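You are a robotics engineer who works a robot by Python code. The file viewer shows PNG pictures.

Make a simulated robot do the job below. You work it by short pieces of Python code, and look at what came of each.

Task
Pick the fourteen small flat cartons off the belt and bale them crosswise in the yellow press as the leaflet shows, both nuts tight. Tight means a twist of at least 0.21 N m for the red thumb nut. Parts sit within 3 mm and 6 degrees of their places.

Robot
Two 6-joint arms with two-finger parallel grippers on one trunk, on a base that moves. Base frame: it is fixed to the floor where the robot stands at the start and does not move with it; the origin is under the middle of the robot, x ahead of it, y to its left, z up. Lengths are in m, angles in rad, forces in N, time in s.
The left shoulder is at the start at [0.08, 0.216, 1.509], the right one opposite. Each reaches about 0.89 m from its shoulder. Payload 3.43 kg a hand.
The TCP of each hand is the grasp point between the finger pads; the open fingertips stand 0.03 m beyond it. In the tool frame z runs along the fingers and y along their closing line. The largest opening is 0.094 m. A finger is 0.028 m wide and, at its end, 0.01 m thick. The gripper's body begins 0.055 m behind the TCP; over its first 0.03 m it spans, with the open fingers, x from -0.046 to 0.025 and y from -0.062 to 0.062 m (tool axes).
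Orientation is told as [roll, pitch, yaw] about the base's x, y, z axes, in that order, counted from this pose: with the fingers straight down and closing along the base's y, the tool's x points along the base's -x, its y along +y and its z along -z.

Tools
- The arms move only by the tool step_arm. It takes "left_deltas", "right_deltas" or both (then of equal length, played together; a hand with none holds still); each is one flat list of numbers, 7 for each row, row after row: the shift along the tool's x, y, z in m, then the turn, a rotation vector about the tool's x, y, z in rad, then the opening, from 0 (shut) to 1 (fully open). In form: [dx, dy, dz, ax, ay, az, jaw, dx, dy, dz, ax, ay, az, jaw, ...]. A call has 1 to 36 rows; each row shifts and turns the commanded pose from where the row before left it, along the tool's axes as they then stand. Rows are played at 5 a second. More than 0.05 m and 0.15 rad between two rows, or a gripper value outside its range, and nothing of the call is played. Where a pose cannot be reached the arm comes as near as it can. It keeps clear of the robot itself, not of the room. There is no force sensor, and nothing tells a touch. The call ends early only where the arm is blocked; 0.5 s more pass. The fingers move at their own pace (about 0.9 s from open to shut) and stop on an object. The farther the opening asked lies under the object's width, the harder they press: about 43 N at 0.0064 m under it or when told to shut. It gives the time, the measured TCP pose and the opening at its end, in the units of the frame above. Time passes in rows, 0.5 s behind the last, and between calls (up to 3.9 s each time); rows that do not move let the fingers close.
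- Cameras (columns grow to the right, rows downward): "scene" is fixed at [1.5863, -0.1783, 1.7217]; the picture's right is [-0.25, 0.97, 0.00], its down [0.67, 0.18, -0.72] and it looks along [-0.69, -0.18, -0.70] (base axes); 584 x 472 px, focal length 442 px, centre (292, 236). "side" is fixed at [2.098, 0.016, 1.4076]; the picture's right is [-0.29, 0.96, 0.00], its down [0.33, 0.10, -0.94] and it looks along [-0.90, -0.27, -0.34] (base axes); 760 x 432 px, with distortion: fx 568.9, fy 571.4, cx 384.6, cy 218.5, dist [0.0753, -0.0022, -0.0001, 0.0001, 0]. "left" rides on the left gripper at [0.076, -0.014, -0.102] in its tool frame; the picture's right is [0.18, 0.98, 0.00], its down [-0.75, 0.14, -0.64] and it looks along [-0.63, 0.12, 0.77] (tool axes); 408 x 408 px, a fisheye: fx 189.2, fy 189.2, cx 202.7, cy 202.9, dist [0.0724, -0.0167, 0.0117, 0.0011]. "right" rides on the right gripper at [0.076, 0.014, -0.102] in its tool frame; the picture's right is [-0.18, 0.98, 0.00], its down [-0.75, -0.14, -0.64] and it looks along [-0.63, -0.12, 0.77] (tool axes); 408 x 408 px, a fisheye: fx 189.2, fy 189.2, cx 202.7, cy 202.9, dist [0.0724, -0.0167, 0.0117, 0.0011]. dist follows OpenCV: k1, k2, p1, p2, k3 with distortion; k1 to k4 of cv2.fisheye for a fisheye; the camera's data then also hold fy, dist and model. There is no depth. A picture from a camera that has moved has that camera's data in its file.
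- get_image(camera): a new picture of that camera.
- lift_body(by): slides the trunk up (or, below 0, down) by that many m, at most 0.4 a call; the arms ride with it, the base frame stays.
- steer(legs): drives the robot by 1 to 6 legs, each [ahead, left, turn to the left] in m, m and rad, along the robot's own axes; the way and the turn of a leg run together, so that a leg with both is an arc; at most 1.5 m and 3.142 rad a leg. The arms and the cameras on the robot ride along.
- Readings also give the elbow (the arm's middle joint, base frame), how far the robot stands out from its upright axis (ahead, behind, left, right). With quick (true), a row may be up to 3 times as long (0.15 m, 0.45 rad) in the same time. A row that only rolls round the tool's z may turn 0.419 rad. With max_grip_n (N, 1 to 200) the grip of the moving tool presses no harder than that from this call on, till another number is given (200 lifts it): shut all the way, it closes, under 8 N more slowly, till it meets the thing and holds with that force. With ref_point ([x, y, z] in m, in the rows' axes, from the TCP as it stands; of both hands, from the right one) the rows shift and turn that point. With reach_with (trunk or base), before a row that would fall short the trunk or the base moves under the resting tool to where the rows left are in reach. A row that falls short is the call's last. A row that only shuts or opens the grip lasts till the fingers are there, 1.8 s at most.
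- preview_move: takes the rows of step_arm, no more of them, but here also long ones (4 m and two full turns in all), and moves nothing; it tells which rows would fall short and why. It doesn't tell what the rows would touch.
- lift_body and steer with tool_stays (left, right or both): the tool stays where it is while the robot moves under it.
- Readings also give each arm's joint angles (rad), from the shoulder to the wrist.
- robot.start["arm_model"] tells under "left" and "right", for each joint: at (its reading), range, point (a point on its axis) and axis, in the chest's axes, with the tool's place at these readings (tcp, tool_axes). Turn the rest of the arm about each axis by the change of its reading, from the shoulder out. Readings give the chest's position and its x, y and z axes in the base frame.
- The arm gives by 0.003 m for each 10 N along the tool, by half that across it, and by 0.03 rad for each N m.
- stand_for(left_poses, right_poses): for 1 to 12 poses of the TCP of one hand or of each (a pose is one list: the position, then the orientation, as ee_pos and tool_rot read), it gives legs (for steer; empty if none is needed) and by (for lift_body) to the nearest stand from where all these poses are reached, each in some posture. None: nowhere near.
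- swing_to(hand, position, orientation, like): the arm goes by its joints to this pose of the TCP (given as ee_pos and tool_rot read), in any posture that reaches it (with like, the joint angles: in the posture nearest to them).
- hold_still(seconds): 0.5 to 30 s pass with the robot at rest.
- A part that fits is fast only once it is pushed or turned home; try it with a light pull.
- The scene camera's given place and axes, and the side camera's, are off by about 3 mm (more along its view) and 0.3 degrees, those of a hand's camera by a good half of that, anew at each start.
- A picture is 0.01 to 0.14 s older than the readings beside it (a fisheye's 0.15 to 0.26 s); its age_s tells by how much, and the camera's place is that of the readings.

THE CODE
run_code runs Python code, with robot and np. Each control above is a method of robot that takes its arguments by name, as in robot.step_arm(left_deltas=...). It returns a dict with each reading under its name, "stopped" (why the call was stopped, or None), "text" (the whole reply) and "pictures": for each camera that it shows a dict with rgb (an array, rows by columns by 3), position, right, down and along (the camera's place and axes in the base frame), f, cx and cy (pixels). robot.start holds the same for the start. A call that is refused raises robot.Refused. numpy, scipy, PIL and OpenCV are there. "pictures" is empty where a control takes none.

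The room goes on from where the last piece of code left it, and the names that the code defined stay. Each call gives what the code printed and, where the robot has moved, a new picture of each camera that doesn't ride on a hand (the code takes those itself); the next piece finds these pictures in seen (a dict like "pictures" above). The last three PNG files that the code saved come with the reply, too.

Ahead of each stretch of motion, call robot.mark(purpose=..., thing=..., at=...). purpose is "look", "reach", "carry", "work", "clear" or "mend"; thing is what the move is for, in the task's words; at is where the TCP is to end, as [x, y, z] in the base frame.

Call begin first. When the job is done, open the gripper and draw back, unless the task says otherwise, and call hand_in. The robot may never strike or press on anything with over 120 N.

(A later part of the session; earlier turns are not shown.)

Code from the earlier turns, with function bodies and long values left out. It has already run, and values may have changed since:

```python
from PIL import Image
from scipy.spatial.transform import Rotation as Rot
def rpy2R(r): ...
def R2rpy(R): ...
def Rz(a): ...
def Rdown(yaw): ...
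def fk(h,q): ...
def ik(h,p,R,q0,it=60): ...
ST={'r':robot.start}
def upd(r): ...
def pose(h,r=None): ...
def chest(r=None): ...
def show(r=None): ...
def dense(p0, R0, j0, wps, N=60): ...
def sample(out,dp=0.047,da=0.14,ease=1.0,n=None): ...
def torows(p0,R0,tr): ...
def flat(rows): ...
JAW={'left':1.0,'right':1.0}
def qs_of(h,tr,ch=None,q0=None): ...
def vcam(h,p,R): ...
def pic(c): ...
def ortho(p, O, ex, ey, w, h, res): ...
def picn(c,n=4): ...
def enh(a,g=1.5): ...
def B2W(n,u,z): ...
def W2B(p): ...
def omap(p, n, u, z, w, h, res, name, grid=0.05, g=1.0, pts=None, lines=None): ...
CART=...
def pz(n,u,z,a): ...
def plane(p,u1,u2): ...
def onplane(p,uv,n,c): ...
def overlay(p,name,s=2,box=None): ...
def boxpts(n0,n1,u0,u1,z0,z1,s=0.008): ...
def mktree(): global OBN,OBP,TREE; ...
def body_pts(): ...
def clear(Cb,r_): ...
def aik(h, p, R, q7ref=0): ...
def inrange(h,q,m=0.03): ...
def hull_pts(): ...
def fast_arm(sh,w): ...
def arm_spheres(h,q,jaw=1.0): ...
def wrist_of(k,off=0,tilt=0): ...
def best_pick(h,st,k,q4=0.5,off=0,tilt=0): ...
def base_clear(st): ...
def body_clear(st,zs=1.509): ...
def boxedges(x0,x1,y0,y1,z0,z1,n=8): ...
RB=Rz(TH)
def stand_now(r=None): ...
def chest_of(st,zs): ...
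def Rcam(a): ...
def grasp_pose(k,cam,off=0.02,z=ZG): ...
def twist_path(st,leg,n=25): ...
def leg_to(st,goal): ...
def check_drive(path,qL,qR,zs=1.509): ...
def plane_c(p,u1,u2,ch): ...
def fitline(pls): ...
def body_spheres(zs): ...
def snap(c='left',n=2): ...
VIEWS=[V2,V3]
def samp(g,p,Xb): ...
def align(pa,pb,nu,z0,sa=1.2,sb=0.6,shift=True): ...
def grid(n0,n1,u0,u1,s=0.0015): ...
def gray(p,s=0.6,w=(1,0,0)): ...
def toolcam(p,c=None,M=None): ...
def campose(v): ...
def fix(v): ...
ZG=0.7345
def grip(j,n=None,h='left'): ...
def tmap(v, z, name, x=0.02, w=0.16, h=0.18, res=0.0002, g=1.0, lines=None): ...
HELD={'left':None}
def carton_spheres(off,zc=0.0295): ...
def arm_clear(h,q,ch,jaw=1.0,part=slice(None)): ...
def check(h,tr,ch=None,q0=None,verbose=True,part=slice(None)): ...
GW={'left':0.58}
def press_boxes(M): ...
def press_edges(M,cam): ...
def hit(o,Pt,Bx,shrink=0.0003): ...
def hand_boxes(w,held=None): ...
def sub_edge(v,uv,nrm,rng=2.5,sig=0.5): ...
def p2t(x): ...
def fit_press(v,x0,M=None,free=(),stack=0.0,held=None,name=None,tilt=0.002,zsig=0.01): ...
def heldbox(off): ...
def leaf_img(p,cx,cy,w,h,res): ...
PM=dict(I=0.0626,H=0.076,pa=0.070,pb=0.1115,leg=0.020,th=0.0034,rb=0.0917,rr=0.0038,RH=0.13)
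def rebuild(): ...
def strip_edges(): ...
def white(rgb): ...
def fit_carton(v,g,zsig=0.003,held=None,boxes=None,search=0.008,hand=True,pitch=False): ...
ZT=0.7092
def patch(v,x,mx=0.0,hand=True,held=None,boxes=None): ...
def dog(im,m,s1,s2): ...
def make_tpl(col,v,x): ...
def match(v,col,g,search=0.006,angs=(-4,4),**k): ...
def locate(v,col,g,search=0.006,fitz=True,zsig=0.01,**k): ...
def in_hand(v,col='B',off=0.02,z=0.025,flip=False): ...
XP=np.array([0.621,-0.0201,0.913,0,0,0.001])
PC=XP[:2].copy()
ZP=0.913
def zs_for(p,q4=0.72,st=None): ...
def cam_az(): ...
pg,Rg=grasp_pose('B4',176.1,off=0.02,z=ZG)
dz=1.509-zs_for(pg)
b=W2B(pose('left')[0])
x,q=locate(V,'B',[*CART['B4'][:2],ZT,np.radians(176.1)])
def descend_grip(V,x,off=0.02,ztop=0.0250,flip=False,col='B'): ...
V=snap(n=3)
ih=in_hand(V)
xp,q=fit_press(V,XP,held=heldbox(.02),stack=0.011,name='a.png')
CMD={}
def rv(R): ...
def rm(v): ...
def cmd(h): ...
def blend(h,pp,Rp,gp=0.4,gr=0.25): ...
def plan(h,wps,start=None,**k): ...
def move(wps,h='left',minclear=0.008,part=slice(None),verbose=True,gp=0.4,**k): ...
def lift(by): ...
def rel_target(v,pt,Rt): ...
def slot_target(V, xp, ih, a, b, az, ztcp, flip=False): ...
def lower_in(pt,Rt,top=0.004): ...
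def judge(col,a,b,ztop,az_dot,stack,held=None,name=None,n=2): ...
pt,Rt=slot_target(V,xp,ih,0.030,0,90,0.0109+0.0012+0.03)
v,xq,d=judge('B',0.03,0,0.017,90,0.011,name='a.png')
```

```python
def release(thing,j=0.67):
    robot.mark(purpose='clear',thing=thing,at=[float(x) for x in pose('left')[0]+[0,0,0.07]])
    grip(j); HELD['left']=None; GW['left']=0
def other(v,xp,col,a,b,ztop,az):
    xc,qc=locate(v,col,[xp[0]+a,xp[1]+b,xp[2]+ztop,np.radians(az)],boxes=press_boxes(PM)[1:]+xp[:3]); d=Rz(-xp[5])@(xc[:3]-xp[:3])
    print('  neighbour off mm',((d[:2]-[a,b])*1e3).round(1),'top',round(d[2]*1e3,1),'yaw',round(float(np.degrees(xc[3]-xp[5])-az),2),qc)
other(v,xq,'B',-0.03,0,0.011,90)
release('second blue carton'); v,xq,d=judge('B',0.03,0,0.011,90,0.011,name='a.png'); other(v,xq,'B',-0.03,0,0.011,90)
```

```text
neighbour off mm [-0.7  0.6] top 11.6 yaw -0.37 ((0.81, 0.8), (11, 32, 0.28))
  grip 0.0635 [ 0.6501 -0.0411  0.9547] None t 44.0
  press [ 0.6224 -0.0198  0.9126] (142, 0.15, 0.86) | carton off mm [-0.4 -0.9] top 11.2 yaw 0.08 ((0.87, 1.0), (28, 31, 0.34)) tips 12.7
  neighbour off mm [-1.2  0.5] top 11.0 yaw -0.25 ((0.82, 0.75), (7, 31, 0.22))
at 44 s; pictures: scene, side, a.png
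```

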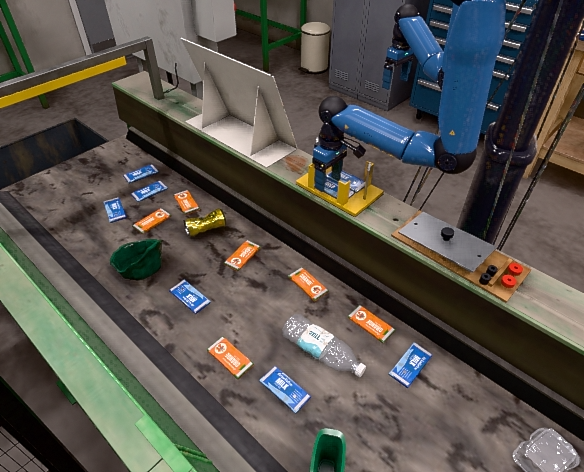

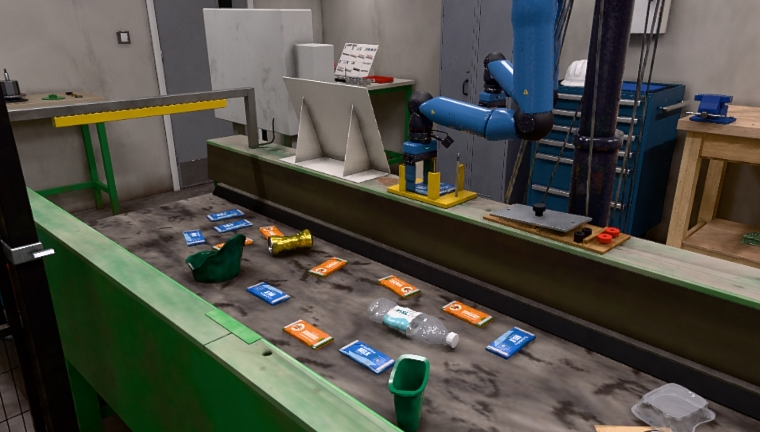

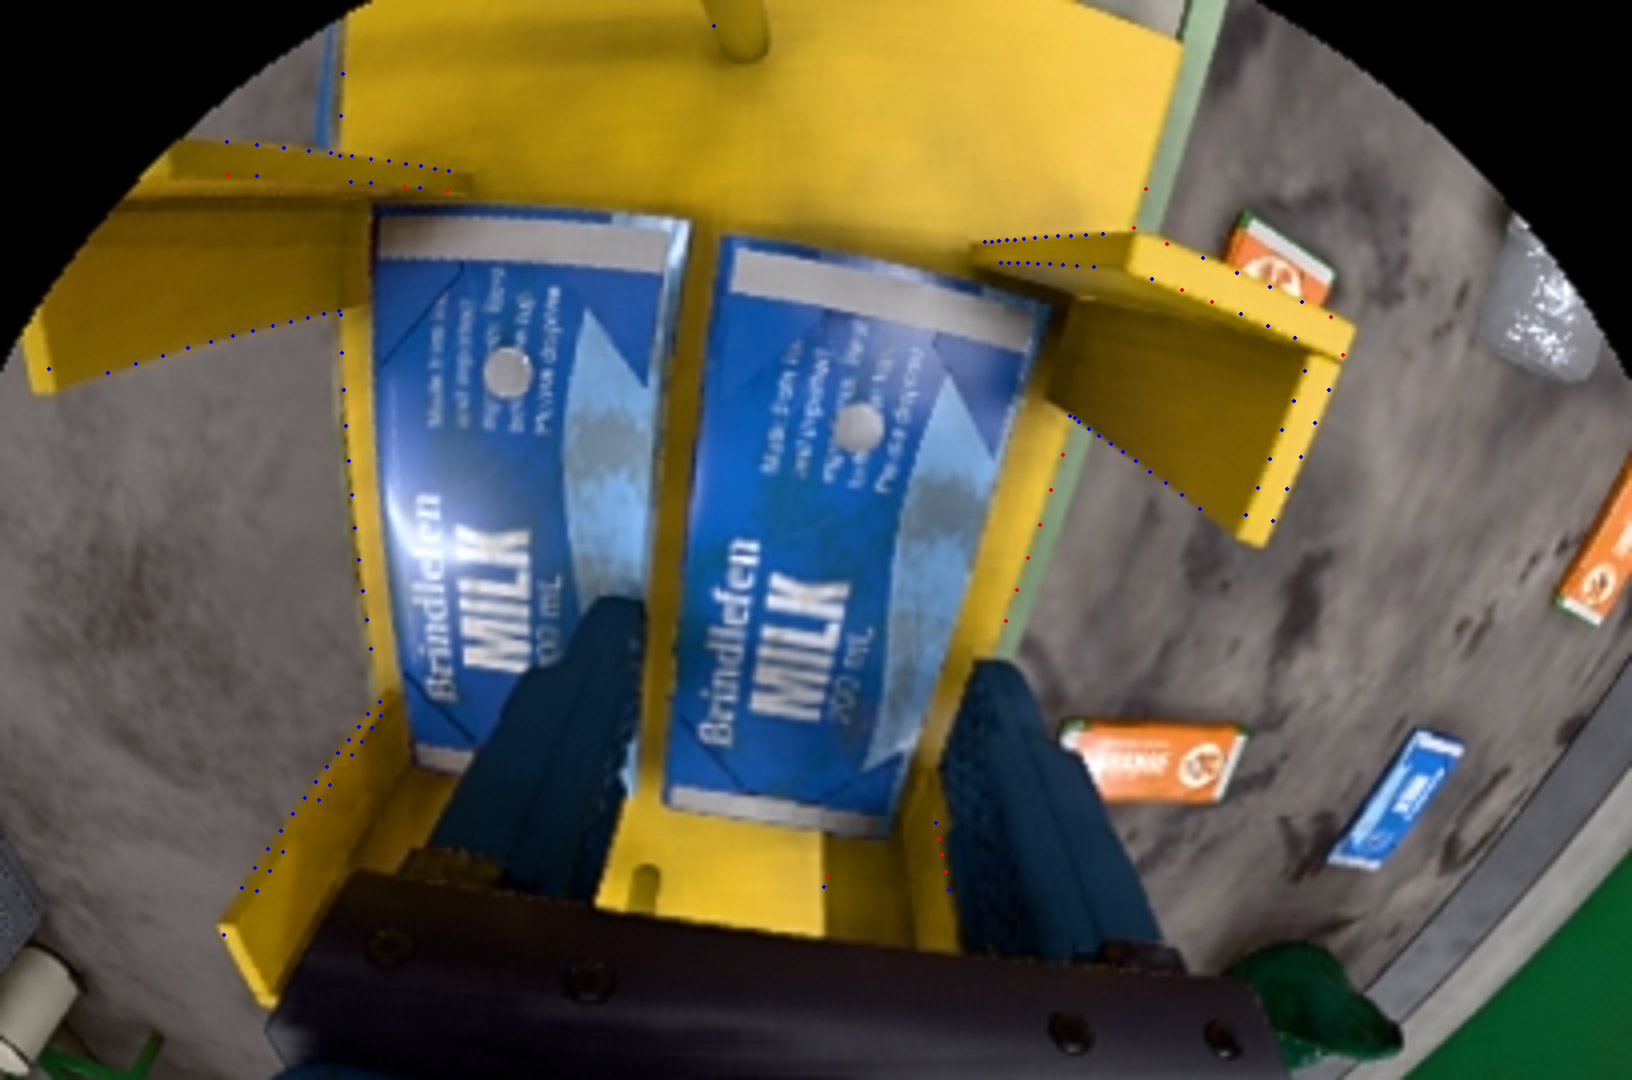

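```python
def go_pick(k,thing,off=0.02,flip=False,mid=None,q4=0.72,hov=0.035,out_n=0.77,via=()):
    a=CART[k][2]+(180 if flip else 0); pg,Rg=grasp_pose(k,a,off=off,z=ZG); zs=zs_for(pg,q4); dz=chest()[0][2]-zs
    if dz<0.015: dz=0
    b=W2B(cmd('left')[0]); robot.mark(purpose='reach',thing=thing,at=[float(x) for x in pg])
    wps=[dict(p=B2W(b[0],b[1],1.027),r=0.012),dict(p=B2W(out_n,b[1],1.03),r=0.07)]+list(via)+[dict(p=pg+[0,0,hov+dz],R=Rg,j=0.82)]
    move(wps,minclear=0.003)
    if dz: lift(-dz)
    pic('left'); V=snap(); return V,dz
V,dz=go_pick('O3','first orange carton')
x,q=fit_carton(V,[*CART['O3'][:2],ZT,np.radians(CART['O3'][2])],zsig=0.01,search=0.005); print(x,q,W2B(campose(V)[0]))
make_tpl('O',V,x[:4]); print(locate(V,'O',x[:4])); tmap(V,W2B(campose(V)[0])[2]-x[2],'a.png')
```

```text
left rows 11 ikerr 0.0000 clear 0.010 ('posts', 34) row 0 margins [1.41 0.91 9.   0.41 2.86 0.04 2.01] maxdq [0.15 0.05 0.   0.19 0.   0.15 0.15] qend [ 0.45 -0.02  0.    1.15 -0.   -1.13 -1.  ]
  at [0.8295 0.0314 0.771 ] err mm [-2.1  0.2  1.5] rot mrad [-1. -3. -1.] w 0.0762 zs 1.5079 t 46.8
[0.8332 0.0521 0.711  1.4438 0.    ] (31, 28, 0.25) [0.8322 0.0319 0.7724]
(array([0.8332, 0.0521, 0.711 , 1.4438]), ((1.0, 1.0), (31, 28, 0.24)))
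at 47 s; pictures: scene, side, a.png
```

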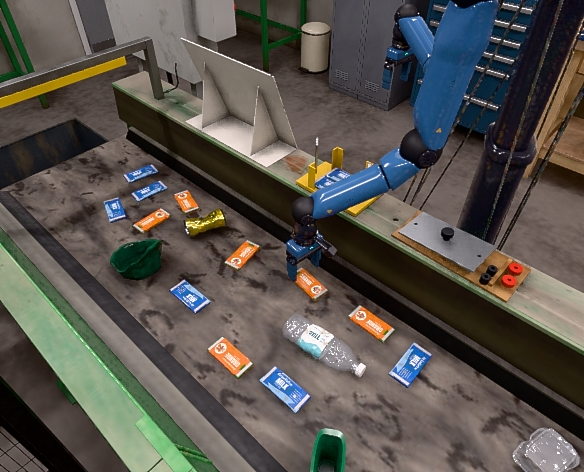

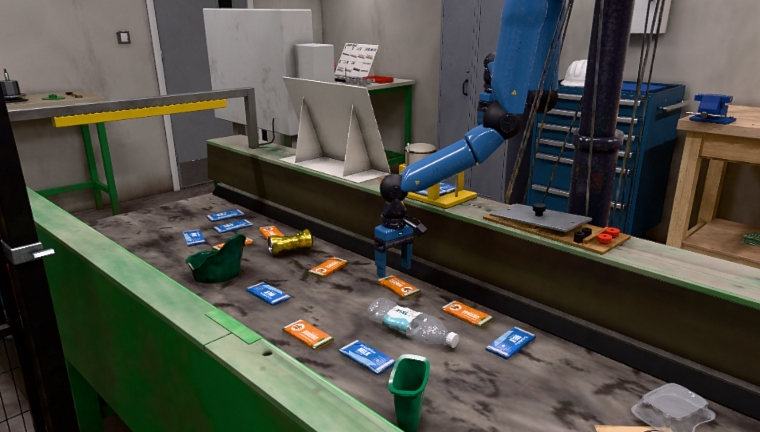

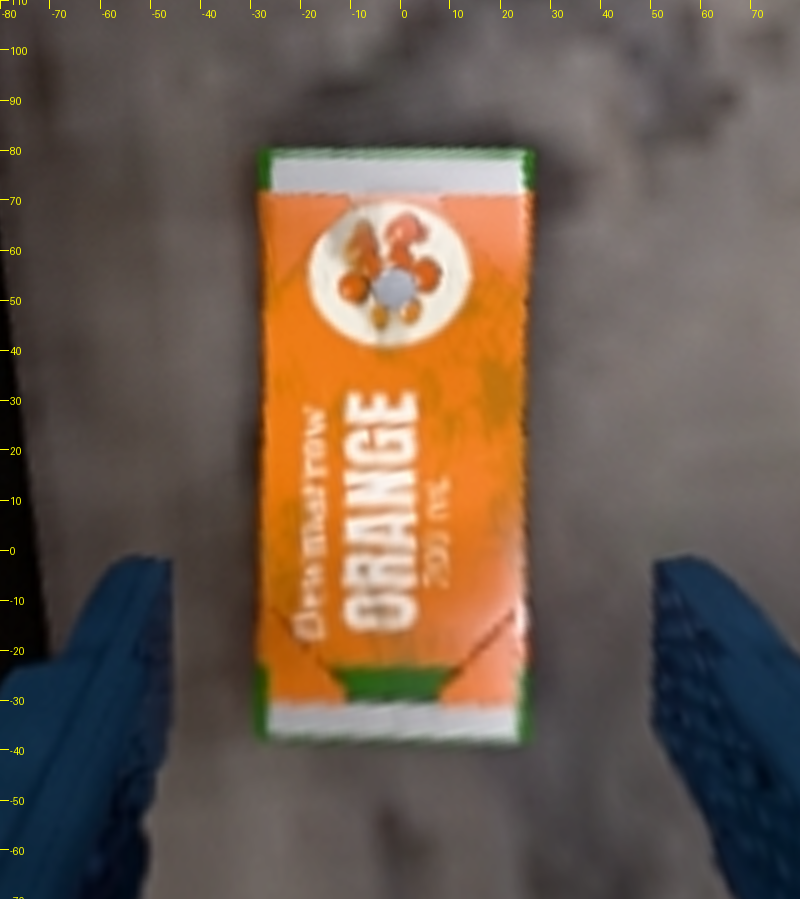

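```python
v=descend_grip(V,x[:4],col='O'); ih=in_hand(v,'O'); tmap(v,0.025,'b.png')
def carry(thing,a,b,az,ih,first,stack,col,flip=False,zh=1.031):
    d=np.array([np.cos(np.radians(az)),np.sin(np.radians(az)),0]); t=np.array([PC[0]+a,PC[1]+b,zh])-ih[0][0]*d
    robot.mark(purpose='carry',thing=thing,at=[float(x) for x in B2W(t[0],t[1],ZP+stack+0.037)])
    move(list(first)+[dict(p=B2W(0.77 if col=='B' else 0.80,t[1],zh+.001),R=Rcam(az),r=0.04),dict(p=B2W(*t))],minclear=0.003)
    pic('left'); V=snap(n=3); ih=in_hand(V,col,off=ih[0][0],flip=flip); xp,q=fit_press(V,XP,held=heldbox(ih[0][0]),stack=stack+.011,name='a.png'); print(' ',ih,'\n  press',xp,q,W2B(campose(V)[0])); return V,xp,ih
V,xp,ih=carry('first orange carton',0,-0.03,180,ih,[dict(p=B2W(0.85,0.02,0.87),R=Rcam(105),r=0.05),dict(p=B2W(0.87,-0.03,1.02),R=Rcam(160),r=0.06)],0.011,'O')
```

```text
at [0.8288 0.0307 0.7349] err mm [-0.4 -0.9  1.1] rot mrad [ 0.  1. -3.] w 0.073 zs 1.5079 t 48.4
  grip 0.0544 [0.8296 0.0303 0.7347] None t 50.4
  in hand (array([ 0.0189, -0.0006,  0.0248]), -0.0, ((0.96, 0.98), (31, 28, 0.26)))
left rows 17 ikerr 0.0001 clear 0.006 ('posts', 39) row 15 margins [1.41 0.97 9.   0.4  2.86 0.03 1.57] maxdq [0.15 0.06 0.   0.22 0.   0.17 0.23] qend [-0.28 -0.19  0.    2.16 -0.   -1.98  1.43]
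  at [ 0.6395 -0.0506  1.0306] err mm [-0.4 -0.5 -0.4] rot mrad [ 3.  1. -0.] w 0.0544 zs 1.5079 t 54.3
  (array([ 0.0189, -0.0007,  0.0246]), -0.06, ((0.83, 0.98), (31, 32, 0.25))) 
  press [ 0.6183 -0.0207  0.9135 -0.0002  0.0005  0.0004] (220, 0.15, 0.95) [ 0.6395 -0.0498  1.0322]
at 54 s; pictures: scene, side, b.png, a.png
```

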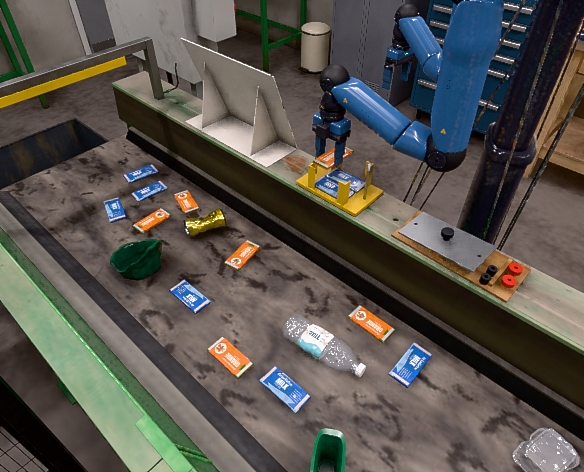

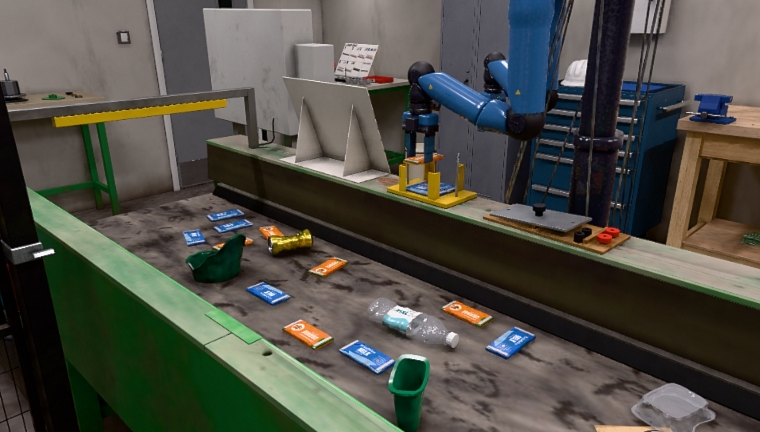

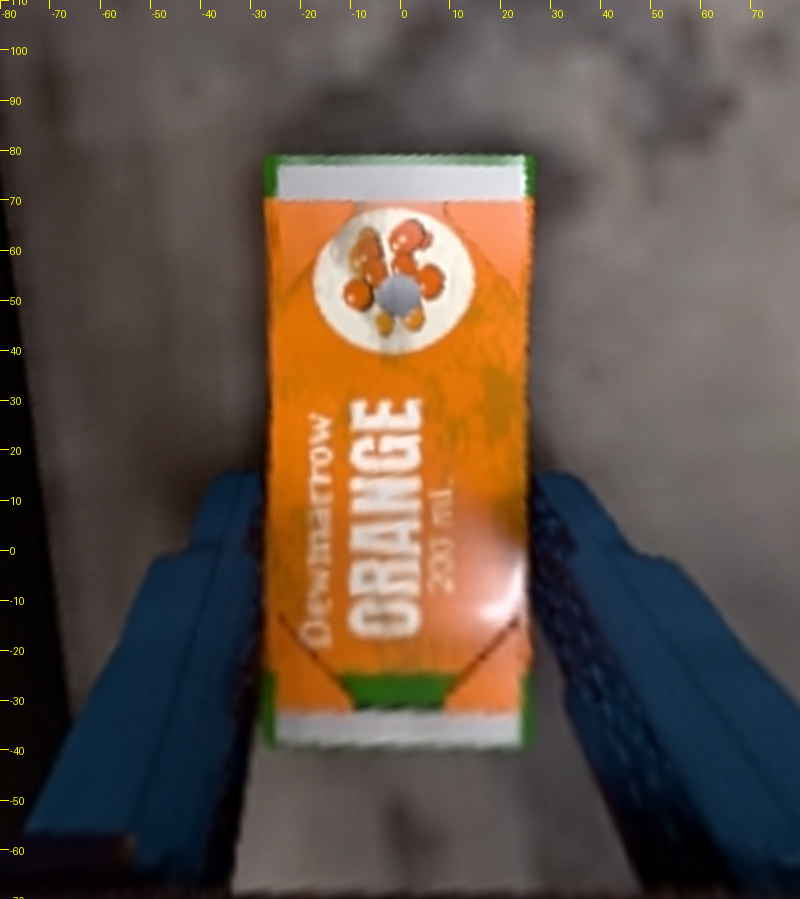

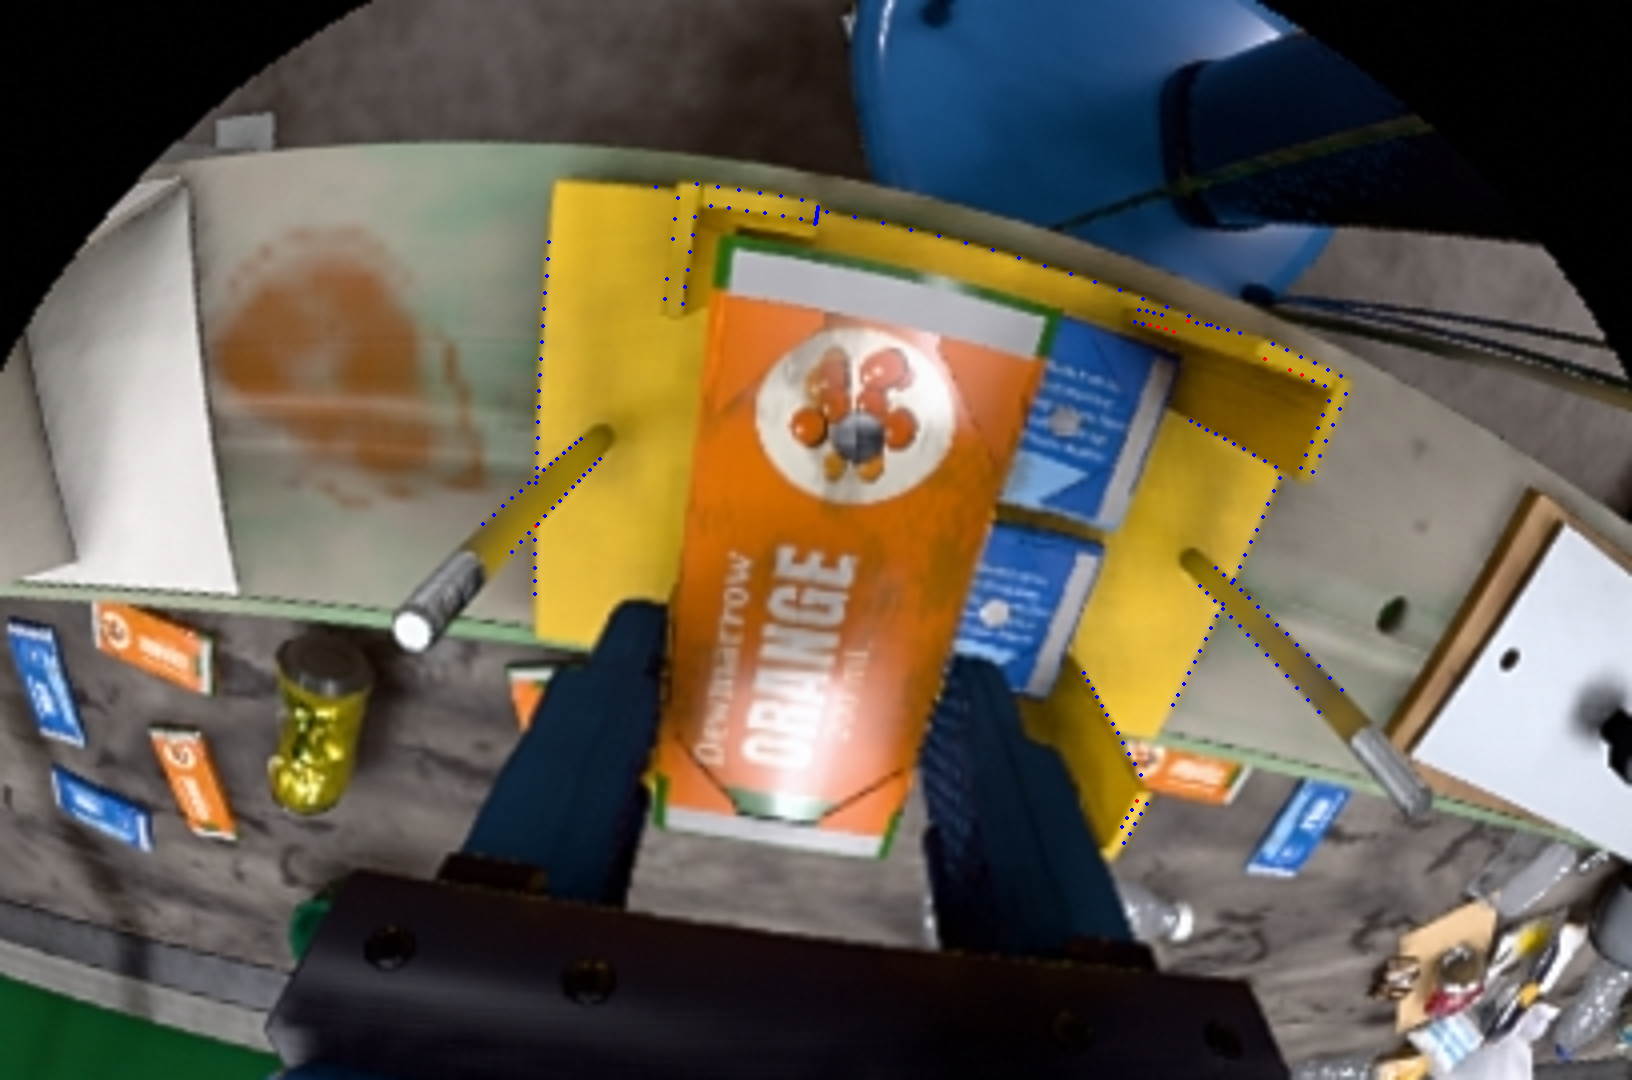

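```python
TK=0.011
pt,Rt=slot_target(V,xp,ih,0,-0.030,180,TK+ih[0][2]+TK); print(W2B(pt-cmd('left')[0]))
lower_in(pt,Rt); v,xq,d=judge('O',0,-0.03,2*TK,180,2*TK,name='a.png')
if np.abs(d[:2]-[0,-0.03]).max()<0.0014:
    release('first orange carton'); v,xq,d=judge('O',0,-0.03,2*TK,180,2*TK,name='a.png')
```

```text
[-0.0023 -0.0002 -0.0721]
  at [ 0.6384 -0.0516  0.9595] err mm [ 0.9 -1.2  0.8] rot mrad [-1. -2. -1.] w 0.0544 zs 1.508 t 55.5
  press [ 0.6214 -0.0208  0.9101] (224, 0.16, 0.88) | carton off mm [-0.5 -1.1] top 22.0 yaw -0.22 ((0.76, 0.98), (26, 6, 0.31)) tips 20.3
  grip 0.0633 [ 0.6384 -0.0516  0.9592] None t 56.1
  press [ 0.6214 -0.0207  0.9129] (237, 0.17, 0.9) | carton off mm [-2.3 -1.6] top 22.5 yaw -0.26 ((0.84, 1.0), (30, 32, 0.38)) tips 17.3
at 56 s; pictures: scene, side, a.png
```

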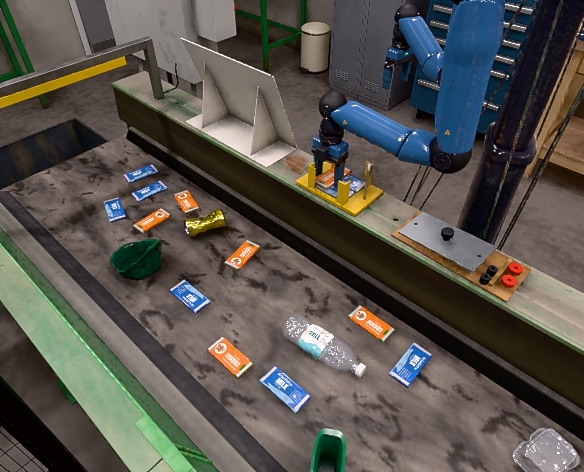

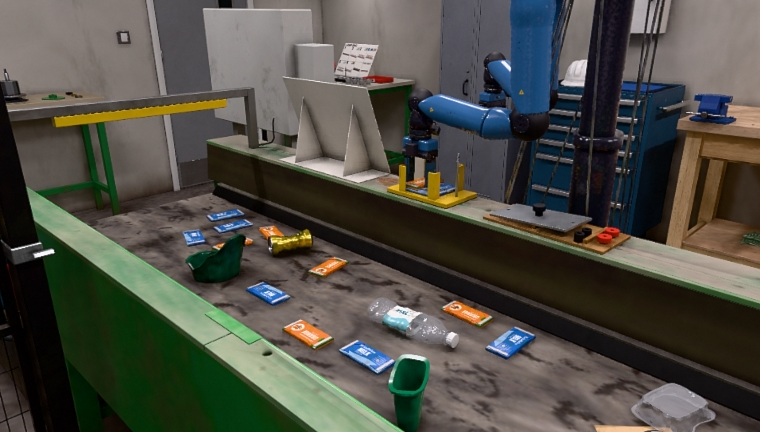

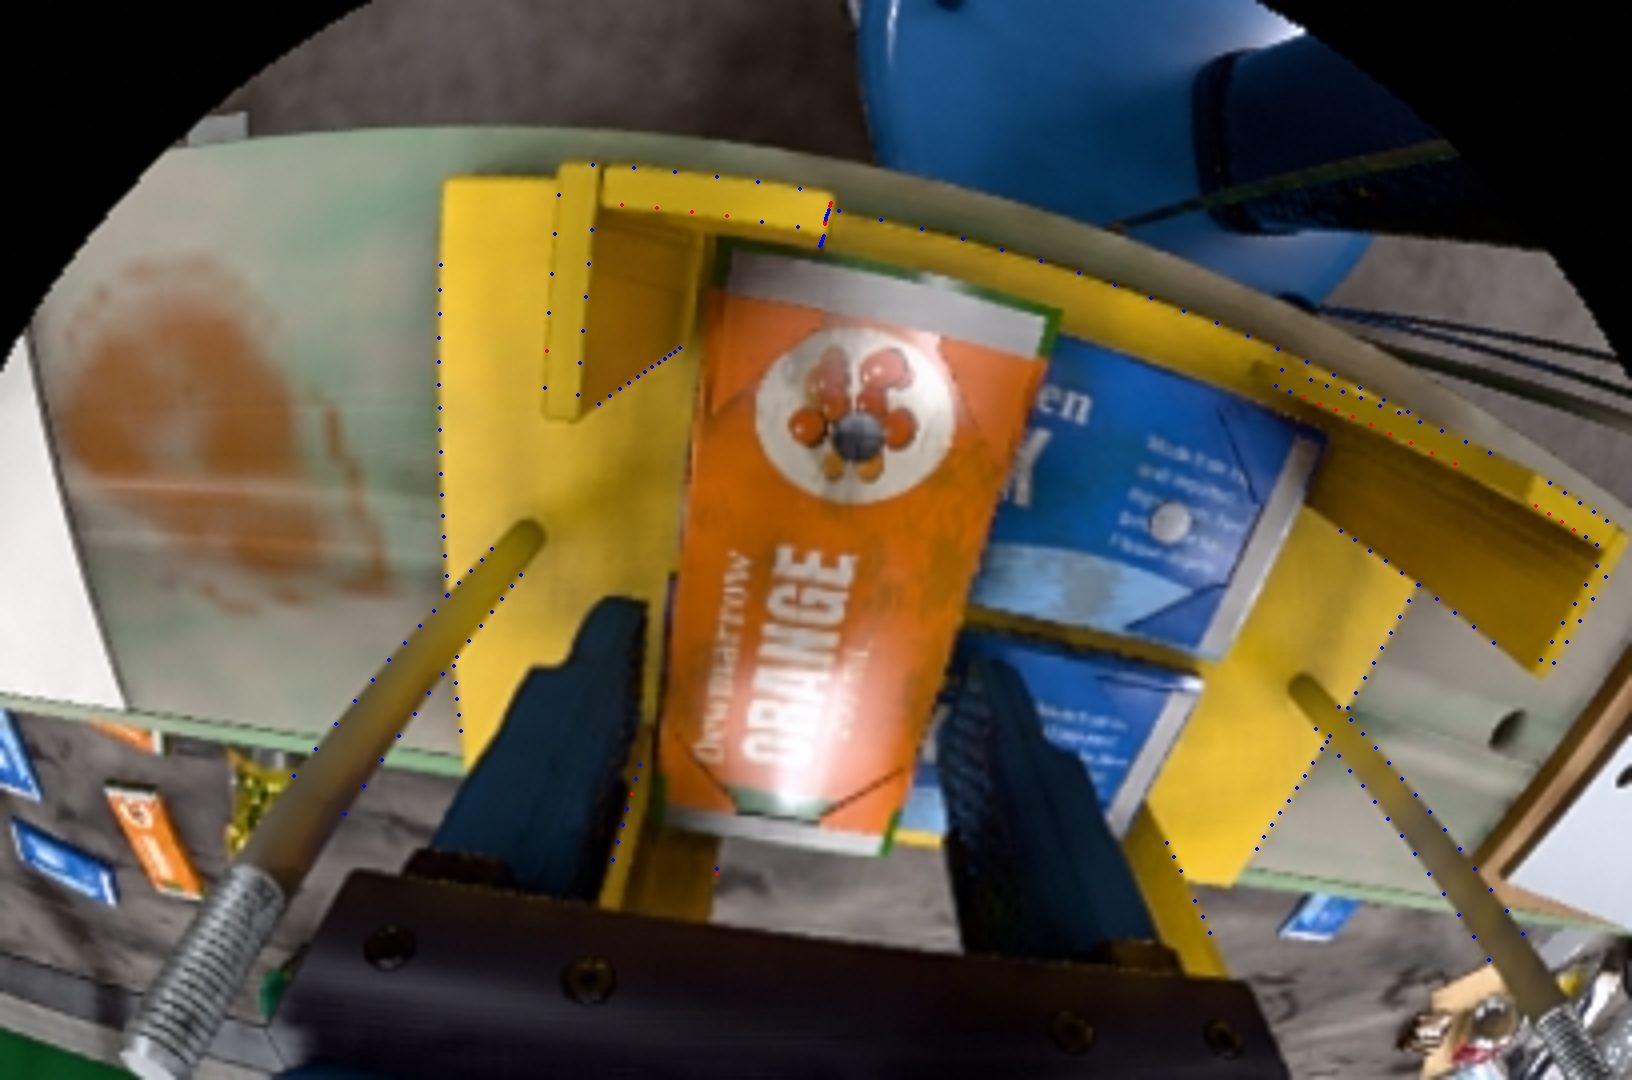

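```python
Vr=v; Vh=V; Vb=VIEWS[-2]
for nm,vv in(('hover',Vh),('before',Vb),('after',Vr)):
    for tl in(0.002,0.1):
        x,q=fit_press(vv,np.r_[0.620,-0.0207,0.913,0,0,0],held=heldbox(.019),stack=0.022,tilt=tl); x,q=fit_press(vv,x,held=heldbox(.019),stack=0.022,tilt=tl)
        tp,tR=campose(vv); R,o=p2t(x); print(nm,tl,x,q,'tcp in press',((tp-o)@R*1e3).round(1),'tilt',(rv(R.T@tR@Rcam(180).T@RB)*1e3).round(1))
print(in_hand(Vb,'O'),in_hand(Vr,'O'))
o=Image.new('RGB',(1600,900)); o.paste(tmap(Vr,0.0246,None),(0,0)); o.paste(tmap(Vr,-0.029,None),(800,0)); o.save('a.png')
```

```text
hover 0.002 [ 0.6183 -0.0207  0.9135 -0.0002  0.0005  0.0004] (220, 0.15, 0.95) tcp in press [ 21.2 -29.1 118.7] tilt [ 3.6 -1.   1.1]
hover 0.1 [ 0.6182 -0.0207  0.9134 -0.0004  0.0022  0.0003] (221, 0.14, 0.96) tcp in press [ 21.1 -29.1 118.8] tilt [ 3.9 -2.7  1.2]
before 0.002 [ 0.6214 -0.0208  0.9101 -0.0006 -0.0007  0.    ] (228, 0.17, 0.87) tcp in press [ 16.7 -30.7  50.3] tilt [ 1.3 -1.2 -0.6]
before 0.1 [ 0.6215 -0.0208  0.9102 -0.0011 -0.0022  0.0002] (228, 0.17, 0.87) tcp in press [ 16.7 -30.7  50.2] tilt [ 1.8  0.3 -0.7]
after 0.002 [ 0.6214 -0.0207  0.9129  0.0002 -0.      0.0004] (240, 0.18, 0.89) tcp in press [ 16.6 -30.8  47.3] tilt [ 1.  -2.8 -1.3]
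after 0.1 [ 0.6214 -0.0207  0.9129  0.0003 -0.0001  0.0005] (240, 0.17, 0.89) tcp in press [ 16.6 -30.8  47.3] tilt [ 0.9 -2.8 -1.3]
(array([ 0.0184, -0.0006,  0.0256]), -0.1, ((0.83, 0.98), (24, 31, 0.29))) (array([ 0.019 , -0.0009,  0.0247]), -0.19, ((0.84, 1.0), (30, 32, 0.38)))
at 56 s; pictures: a.png
```

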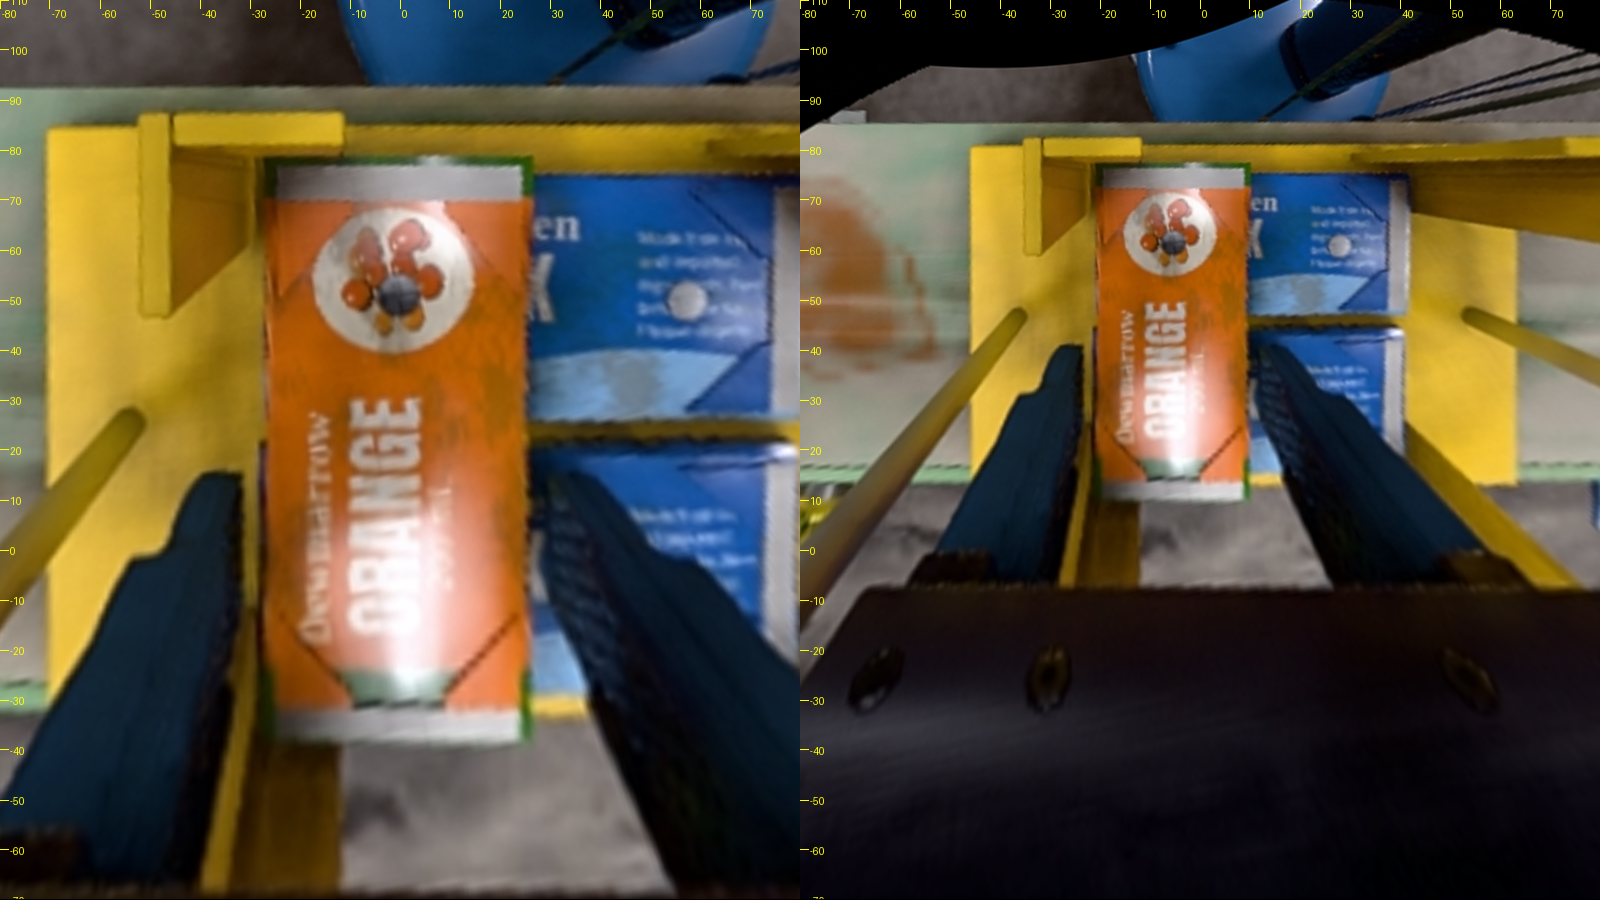

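```python
vo=[w for w in VIEWS if abs(w['r']['time_s']-50.4)<0.06][0]
tp,tR=campose(vo); d=W2B(tR[:,0]); make_tpl('O',vo,np.r_[W2B(tp+tR@[0.0189,-0.0002,0.0248]),np.arctan2(d[1],d[0])])
def move(wps,h='left',minclear=0.008,part=slice(None),verbose=True,gp=0.4,settle=2,**k):
    pk={a:k.pop(a) for a in('dp','da','ease','n') if a in k}
    tr=plan(h,wps,**pk); Q,E,cl=check(h,tr,verbose=verbose,part=part)
    assert E.max()<0.001,'ik'; assert min(c[0] for c in cl)>minclear,('clearance',min(cl))
    rows=torows(*cmd(h),tr+[tr[-1]]*settle); bad=False
    for i in range(0,len(rows),36):
        r=upd(robot.step_arm(**{h+'_deltas':flat(rows[i:i+36])},**k))
        if r['stopped'] or 'short' in r['text']: print('!!',r['text']); bad=True; break
    JAW[h]=tr[-1][2]; p,R=pose(h); blend(h,tr[-1][0],tr[-1][1],gp)
    print('  at',W2B(p),'err mm',(W2B(p-tr[-1][0])*1e3).round(1),'rot mrad',(W2B(rv(R@tr[-1][1].T))*1e3).round(0),'w',r[h+'_gripper_width'],'zs',r['chest position'][2],'t',r['time_s'])
    if bad: CMD.pop(h); raise RuntimeError('move fell short')
    return r
p,R=cmd('left'); robot.mark(purpose='mend',thing='first orange carton',at=[float(x) for x in p+B2W(.0023,.0009,0)])
grip(0,15); GW['left']=.58
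move([dict(p=p+B2W(0.0005,0.0002,0.002),r=0,v=0.05),dict(p=p+B2W(.0023,.0009,0.002),r=0,v=0.05),dict(p=p+B2W(.0023,.0009,0.0003),v=0.05)],minclear=-0.01,verbose=False,ease=0)
v,xq,d=judge('O',0,-0.03,2*TK,180,2*TK,name='a.png')
```

```text
grip 0.0544 [ 0.6382 -0.0516  0.9595] None t 57.5
  at [ 0.6403 -0.051   0.9605] err mm [ 0.3 -1.1  1.3] rot mrad [ 0. -2.  0.] w 0.0544 zs 1.5079 t 58.6
  press [ 0.6227 -0.0193  0.9131] (221, 0.16, 0.93) | carton off mm [ 0.9 -0.3] top 22.1 yaw -0.03 ((0.85, 0.98), (24, 32, 0.33)) tips 17.5
at 59 s; pictures: scene, side, a.png
```

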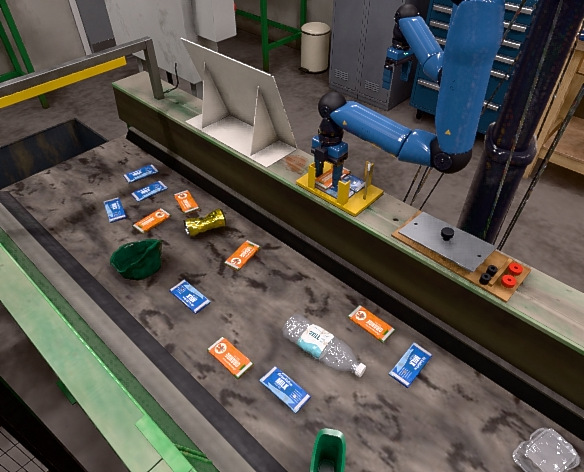

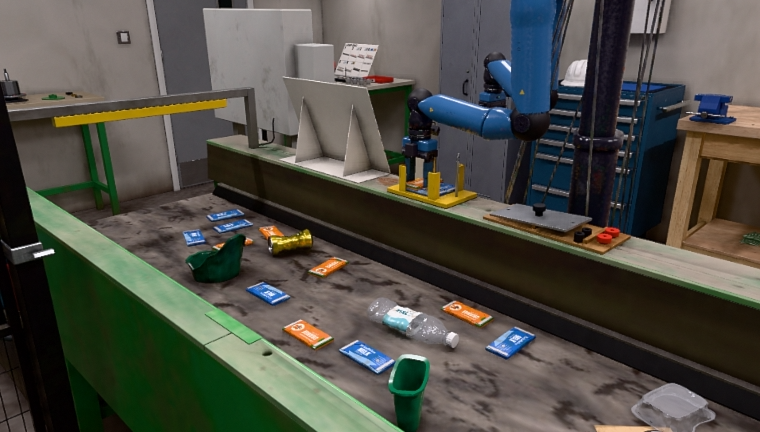

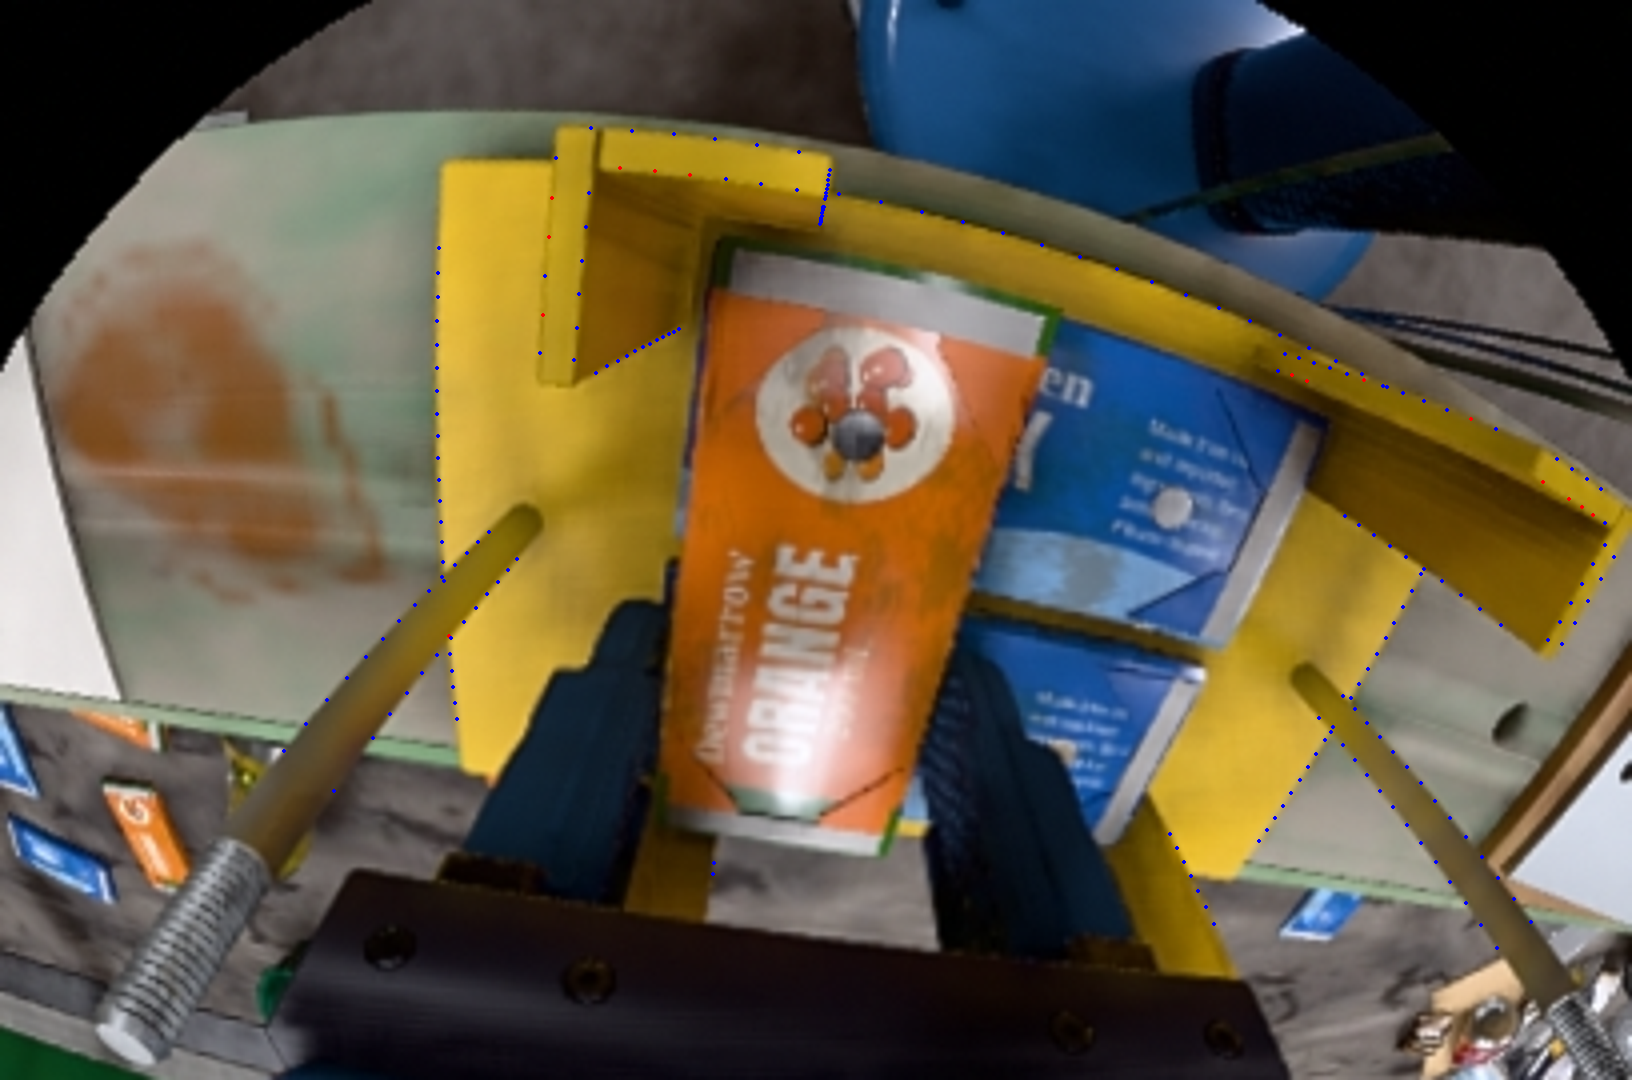

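```python
release('first orange carton'); v,xq,d=judge('O',0,-0.03,2*TK,180,2*TK)
XP=np.array([0.6217,-0.0202,0.913,0,0,0.0005]); PC=XP[:2].copy(); rebuild()
def go_pick(k,thing,off=0.02,flip=False,q4=0.72,hov=0.035,out_n=0.77,via=()):
    a=CART[k][2]+(180 if flip else 0); pg,Rg=grasp_pose(k,a,off=off,z=ZG); zs=zs_for(pg,q4); dz=chest()[0][2]-zs
    if dz<0.015: dz=0
    b=W2B(cmd('left')[0]); robot.mark(purpose='reach',thing=thing,at=[float(x) for x in pg])
    wps=[dict(p=B2W(b[0],b[1],1.027),r=0.012),dict(p=B2W(out_n,b[1],1.03),r=0.06)]+list(via)+[dict(p=pg+[0,0,hov+dz],R=Rg,j=0.82)]
    move(wps,minclear=0.003,settle=0 if dz else 1)
    if dz: lift(-dz); upd(robot.hold_still(seconds=0.5))
    V=snap(); x,q=locate(V,k[0],[*CART[k][:2],ZT,np.radians(CART[k][2])]); print('  found',x,q,W2B(campose(V)[0])); assert q[0][0]>0.7
    return V,x,dz
def descend_grip(V,x,off=0.02,ztop=0.0250,flip=False,col='B'):
    a=x[3]+(np.pi if flip else 0); d=np.array([np.cos(a),np.sin(a),0])
    pt,Rt=rel_target(V,RB@(x[:3]-off*d+[0,0,ztop]),Rcam(np.degrees(a)))
    move([dict(p=pt,R=Rt,j=0.76,v=0.45)],minclear=0.002,verbose=False,settle=0)
    grip(0,15); w=ST['r']['left_gripper_width']; assert 0.05<w<0.058,w
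    GW['left']=0.58; HELD['left']=carton_spheres(off); v=snap(); ih=in_hand(v,col,off,flip=flip); print('  in hand',ih); assert ih[2][0][0]>0.7 and ih[0][2]<0.0275; return ih
V,x,dz=go_pick('O1','second orange carton',via=[dict(p=B2W(0.83,0.2,0.96),R=Rcam(245),r=0.08)])
ih=descend_grip(V,x,col='O')
V,xp,ih=carry('second orange carton',0,0.03,180,ih,[dict(p=B2W(0.84,0.22,0.9),R=Rcam(250),r=0.08),dict(p=B2W(0.86,0.06,1.025),R=Rcam(195),r=0.06)],TK,'O')
```

```text
grip 0.0635 [ 0.64   -0.0505  0.9602] None t 59.4
  press [ 0.6227 -0.0196  0.9132] (213, 0.16, 0.95) | carton off mm [0.2 0.3] top 22.4 yaw -0.21 ((0.85, 1.0), (27, 32, 0.37)) tips 17.0
left rows 17 ikerr 0.0000 clear 0.006 ('rods', 25) row 0 margins [0.43 0.79 9.   0.42 2.86 0.04 1.57] maxdq [0.16 0.06 0.   0.19 0.   0.14 0.16] qend [ 1.44 -0.21  0.    1.33 -0.   -1.12  1.27]
!! time_s: 61.7
left_ee_pos: [0.7488, -0.3014, 0.9911]
left_tool_rot: [-0.003, 0.003, 0.131]
left_gripper_width: 0.0635
left_joint angles: [0.553, -0.304, 0.0, 2.133, 0.005, -1.827, 1.218]
left_elbow: [0.6025, -0.0191, 1.151]
left hand out of reach, approached as far as the arm can: row 9 (row 9: the arm would meet the robot's body; short by 0.015 m and 0.07 rad)
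right_ee_pos: [-0.02, -0.2106, 1.0193]
right_tool_rot: [-0.001, -0.005, -2.144]
right_gripper_width: 0.0942
right_joint angles: [0.899, -0.202, 0.0, 2.14, 0.0, -1.93, -0.394]
right_elbow: [0.2375, -0.0328, 1.1477]
left joints allow a turn about the tool's z of: [4.189, -1.745]
trunk travel left (down, up): [-0.84, 0.0]
robot x, y, heading: [0.4277, 0.0083, -1.637]
stands out: [0.34, 0.37, 0.396, 0.492]
chest position: [0.4262, 0.0089, 1.5079]
chest axes: [[-0.0693, -0.9976, -0.0001], [0.9976, -0.0693, 0.0001], [-0.0001, -0.0001, 1.0]]
  at [0.8026 0.0854 0.9911] err mm [ -20.6 -203.6  221.6] rot mrad [  -4.   -1. -939.] w 0.0635 zs 1.5079 t 61.7
Traceback (most recent call last):
  File "code53", line 19, in <module>
    V,x,dz=go_pick('O1','second orange carton',via=[dict(p=B2W(0.83,0.2,0.96),R=Rcam(245),r=0.08)])
           ~~~~~~~^^^^^^^^^^^^^^^^^^^^^^^^^^^^^^^^^^^^^^^^^^^^^^^^^^^^^^^^^^^^^^^^^^^^^^^^^^^^^^^^^
  File "code53", line 9, in go_pick
    move(wps,minclear=0.003,settle=0 if dz else 1)
    ~~~~^^^^^^^^^^^^^^^^^^^^^^^^^^^^^^^^^^^^^^^^^^
  File "code52", line 14, in move
    if bad: CMD.pop(h); raise RuntimeError('move fell short')
                        ^^^^^^^^^^^^^^^^^^^^^^^^^^^^^^^^^^^^^
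RuntimeError: move fell short
at 62 s; pictures: scene, side
```

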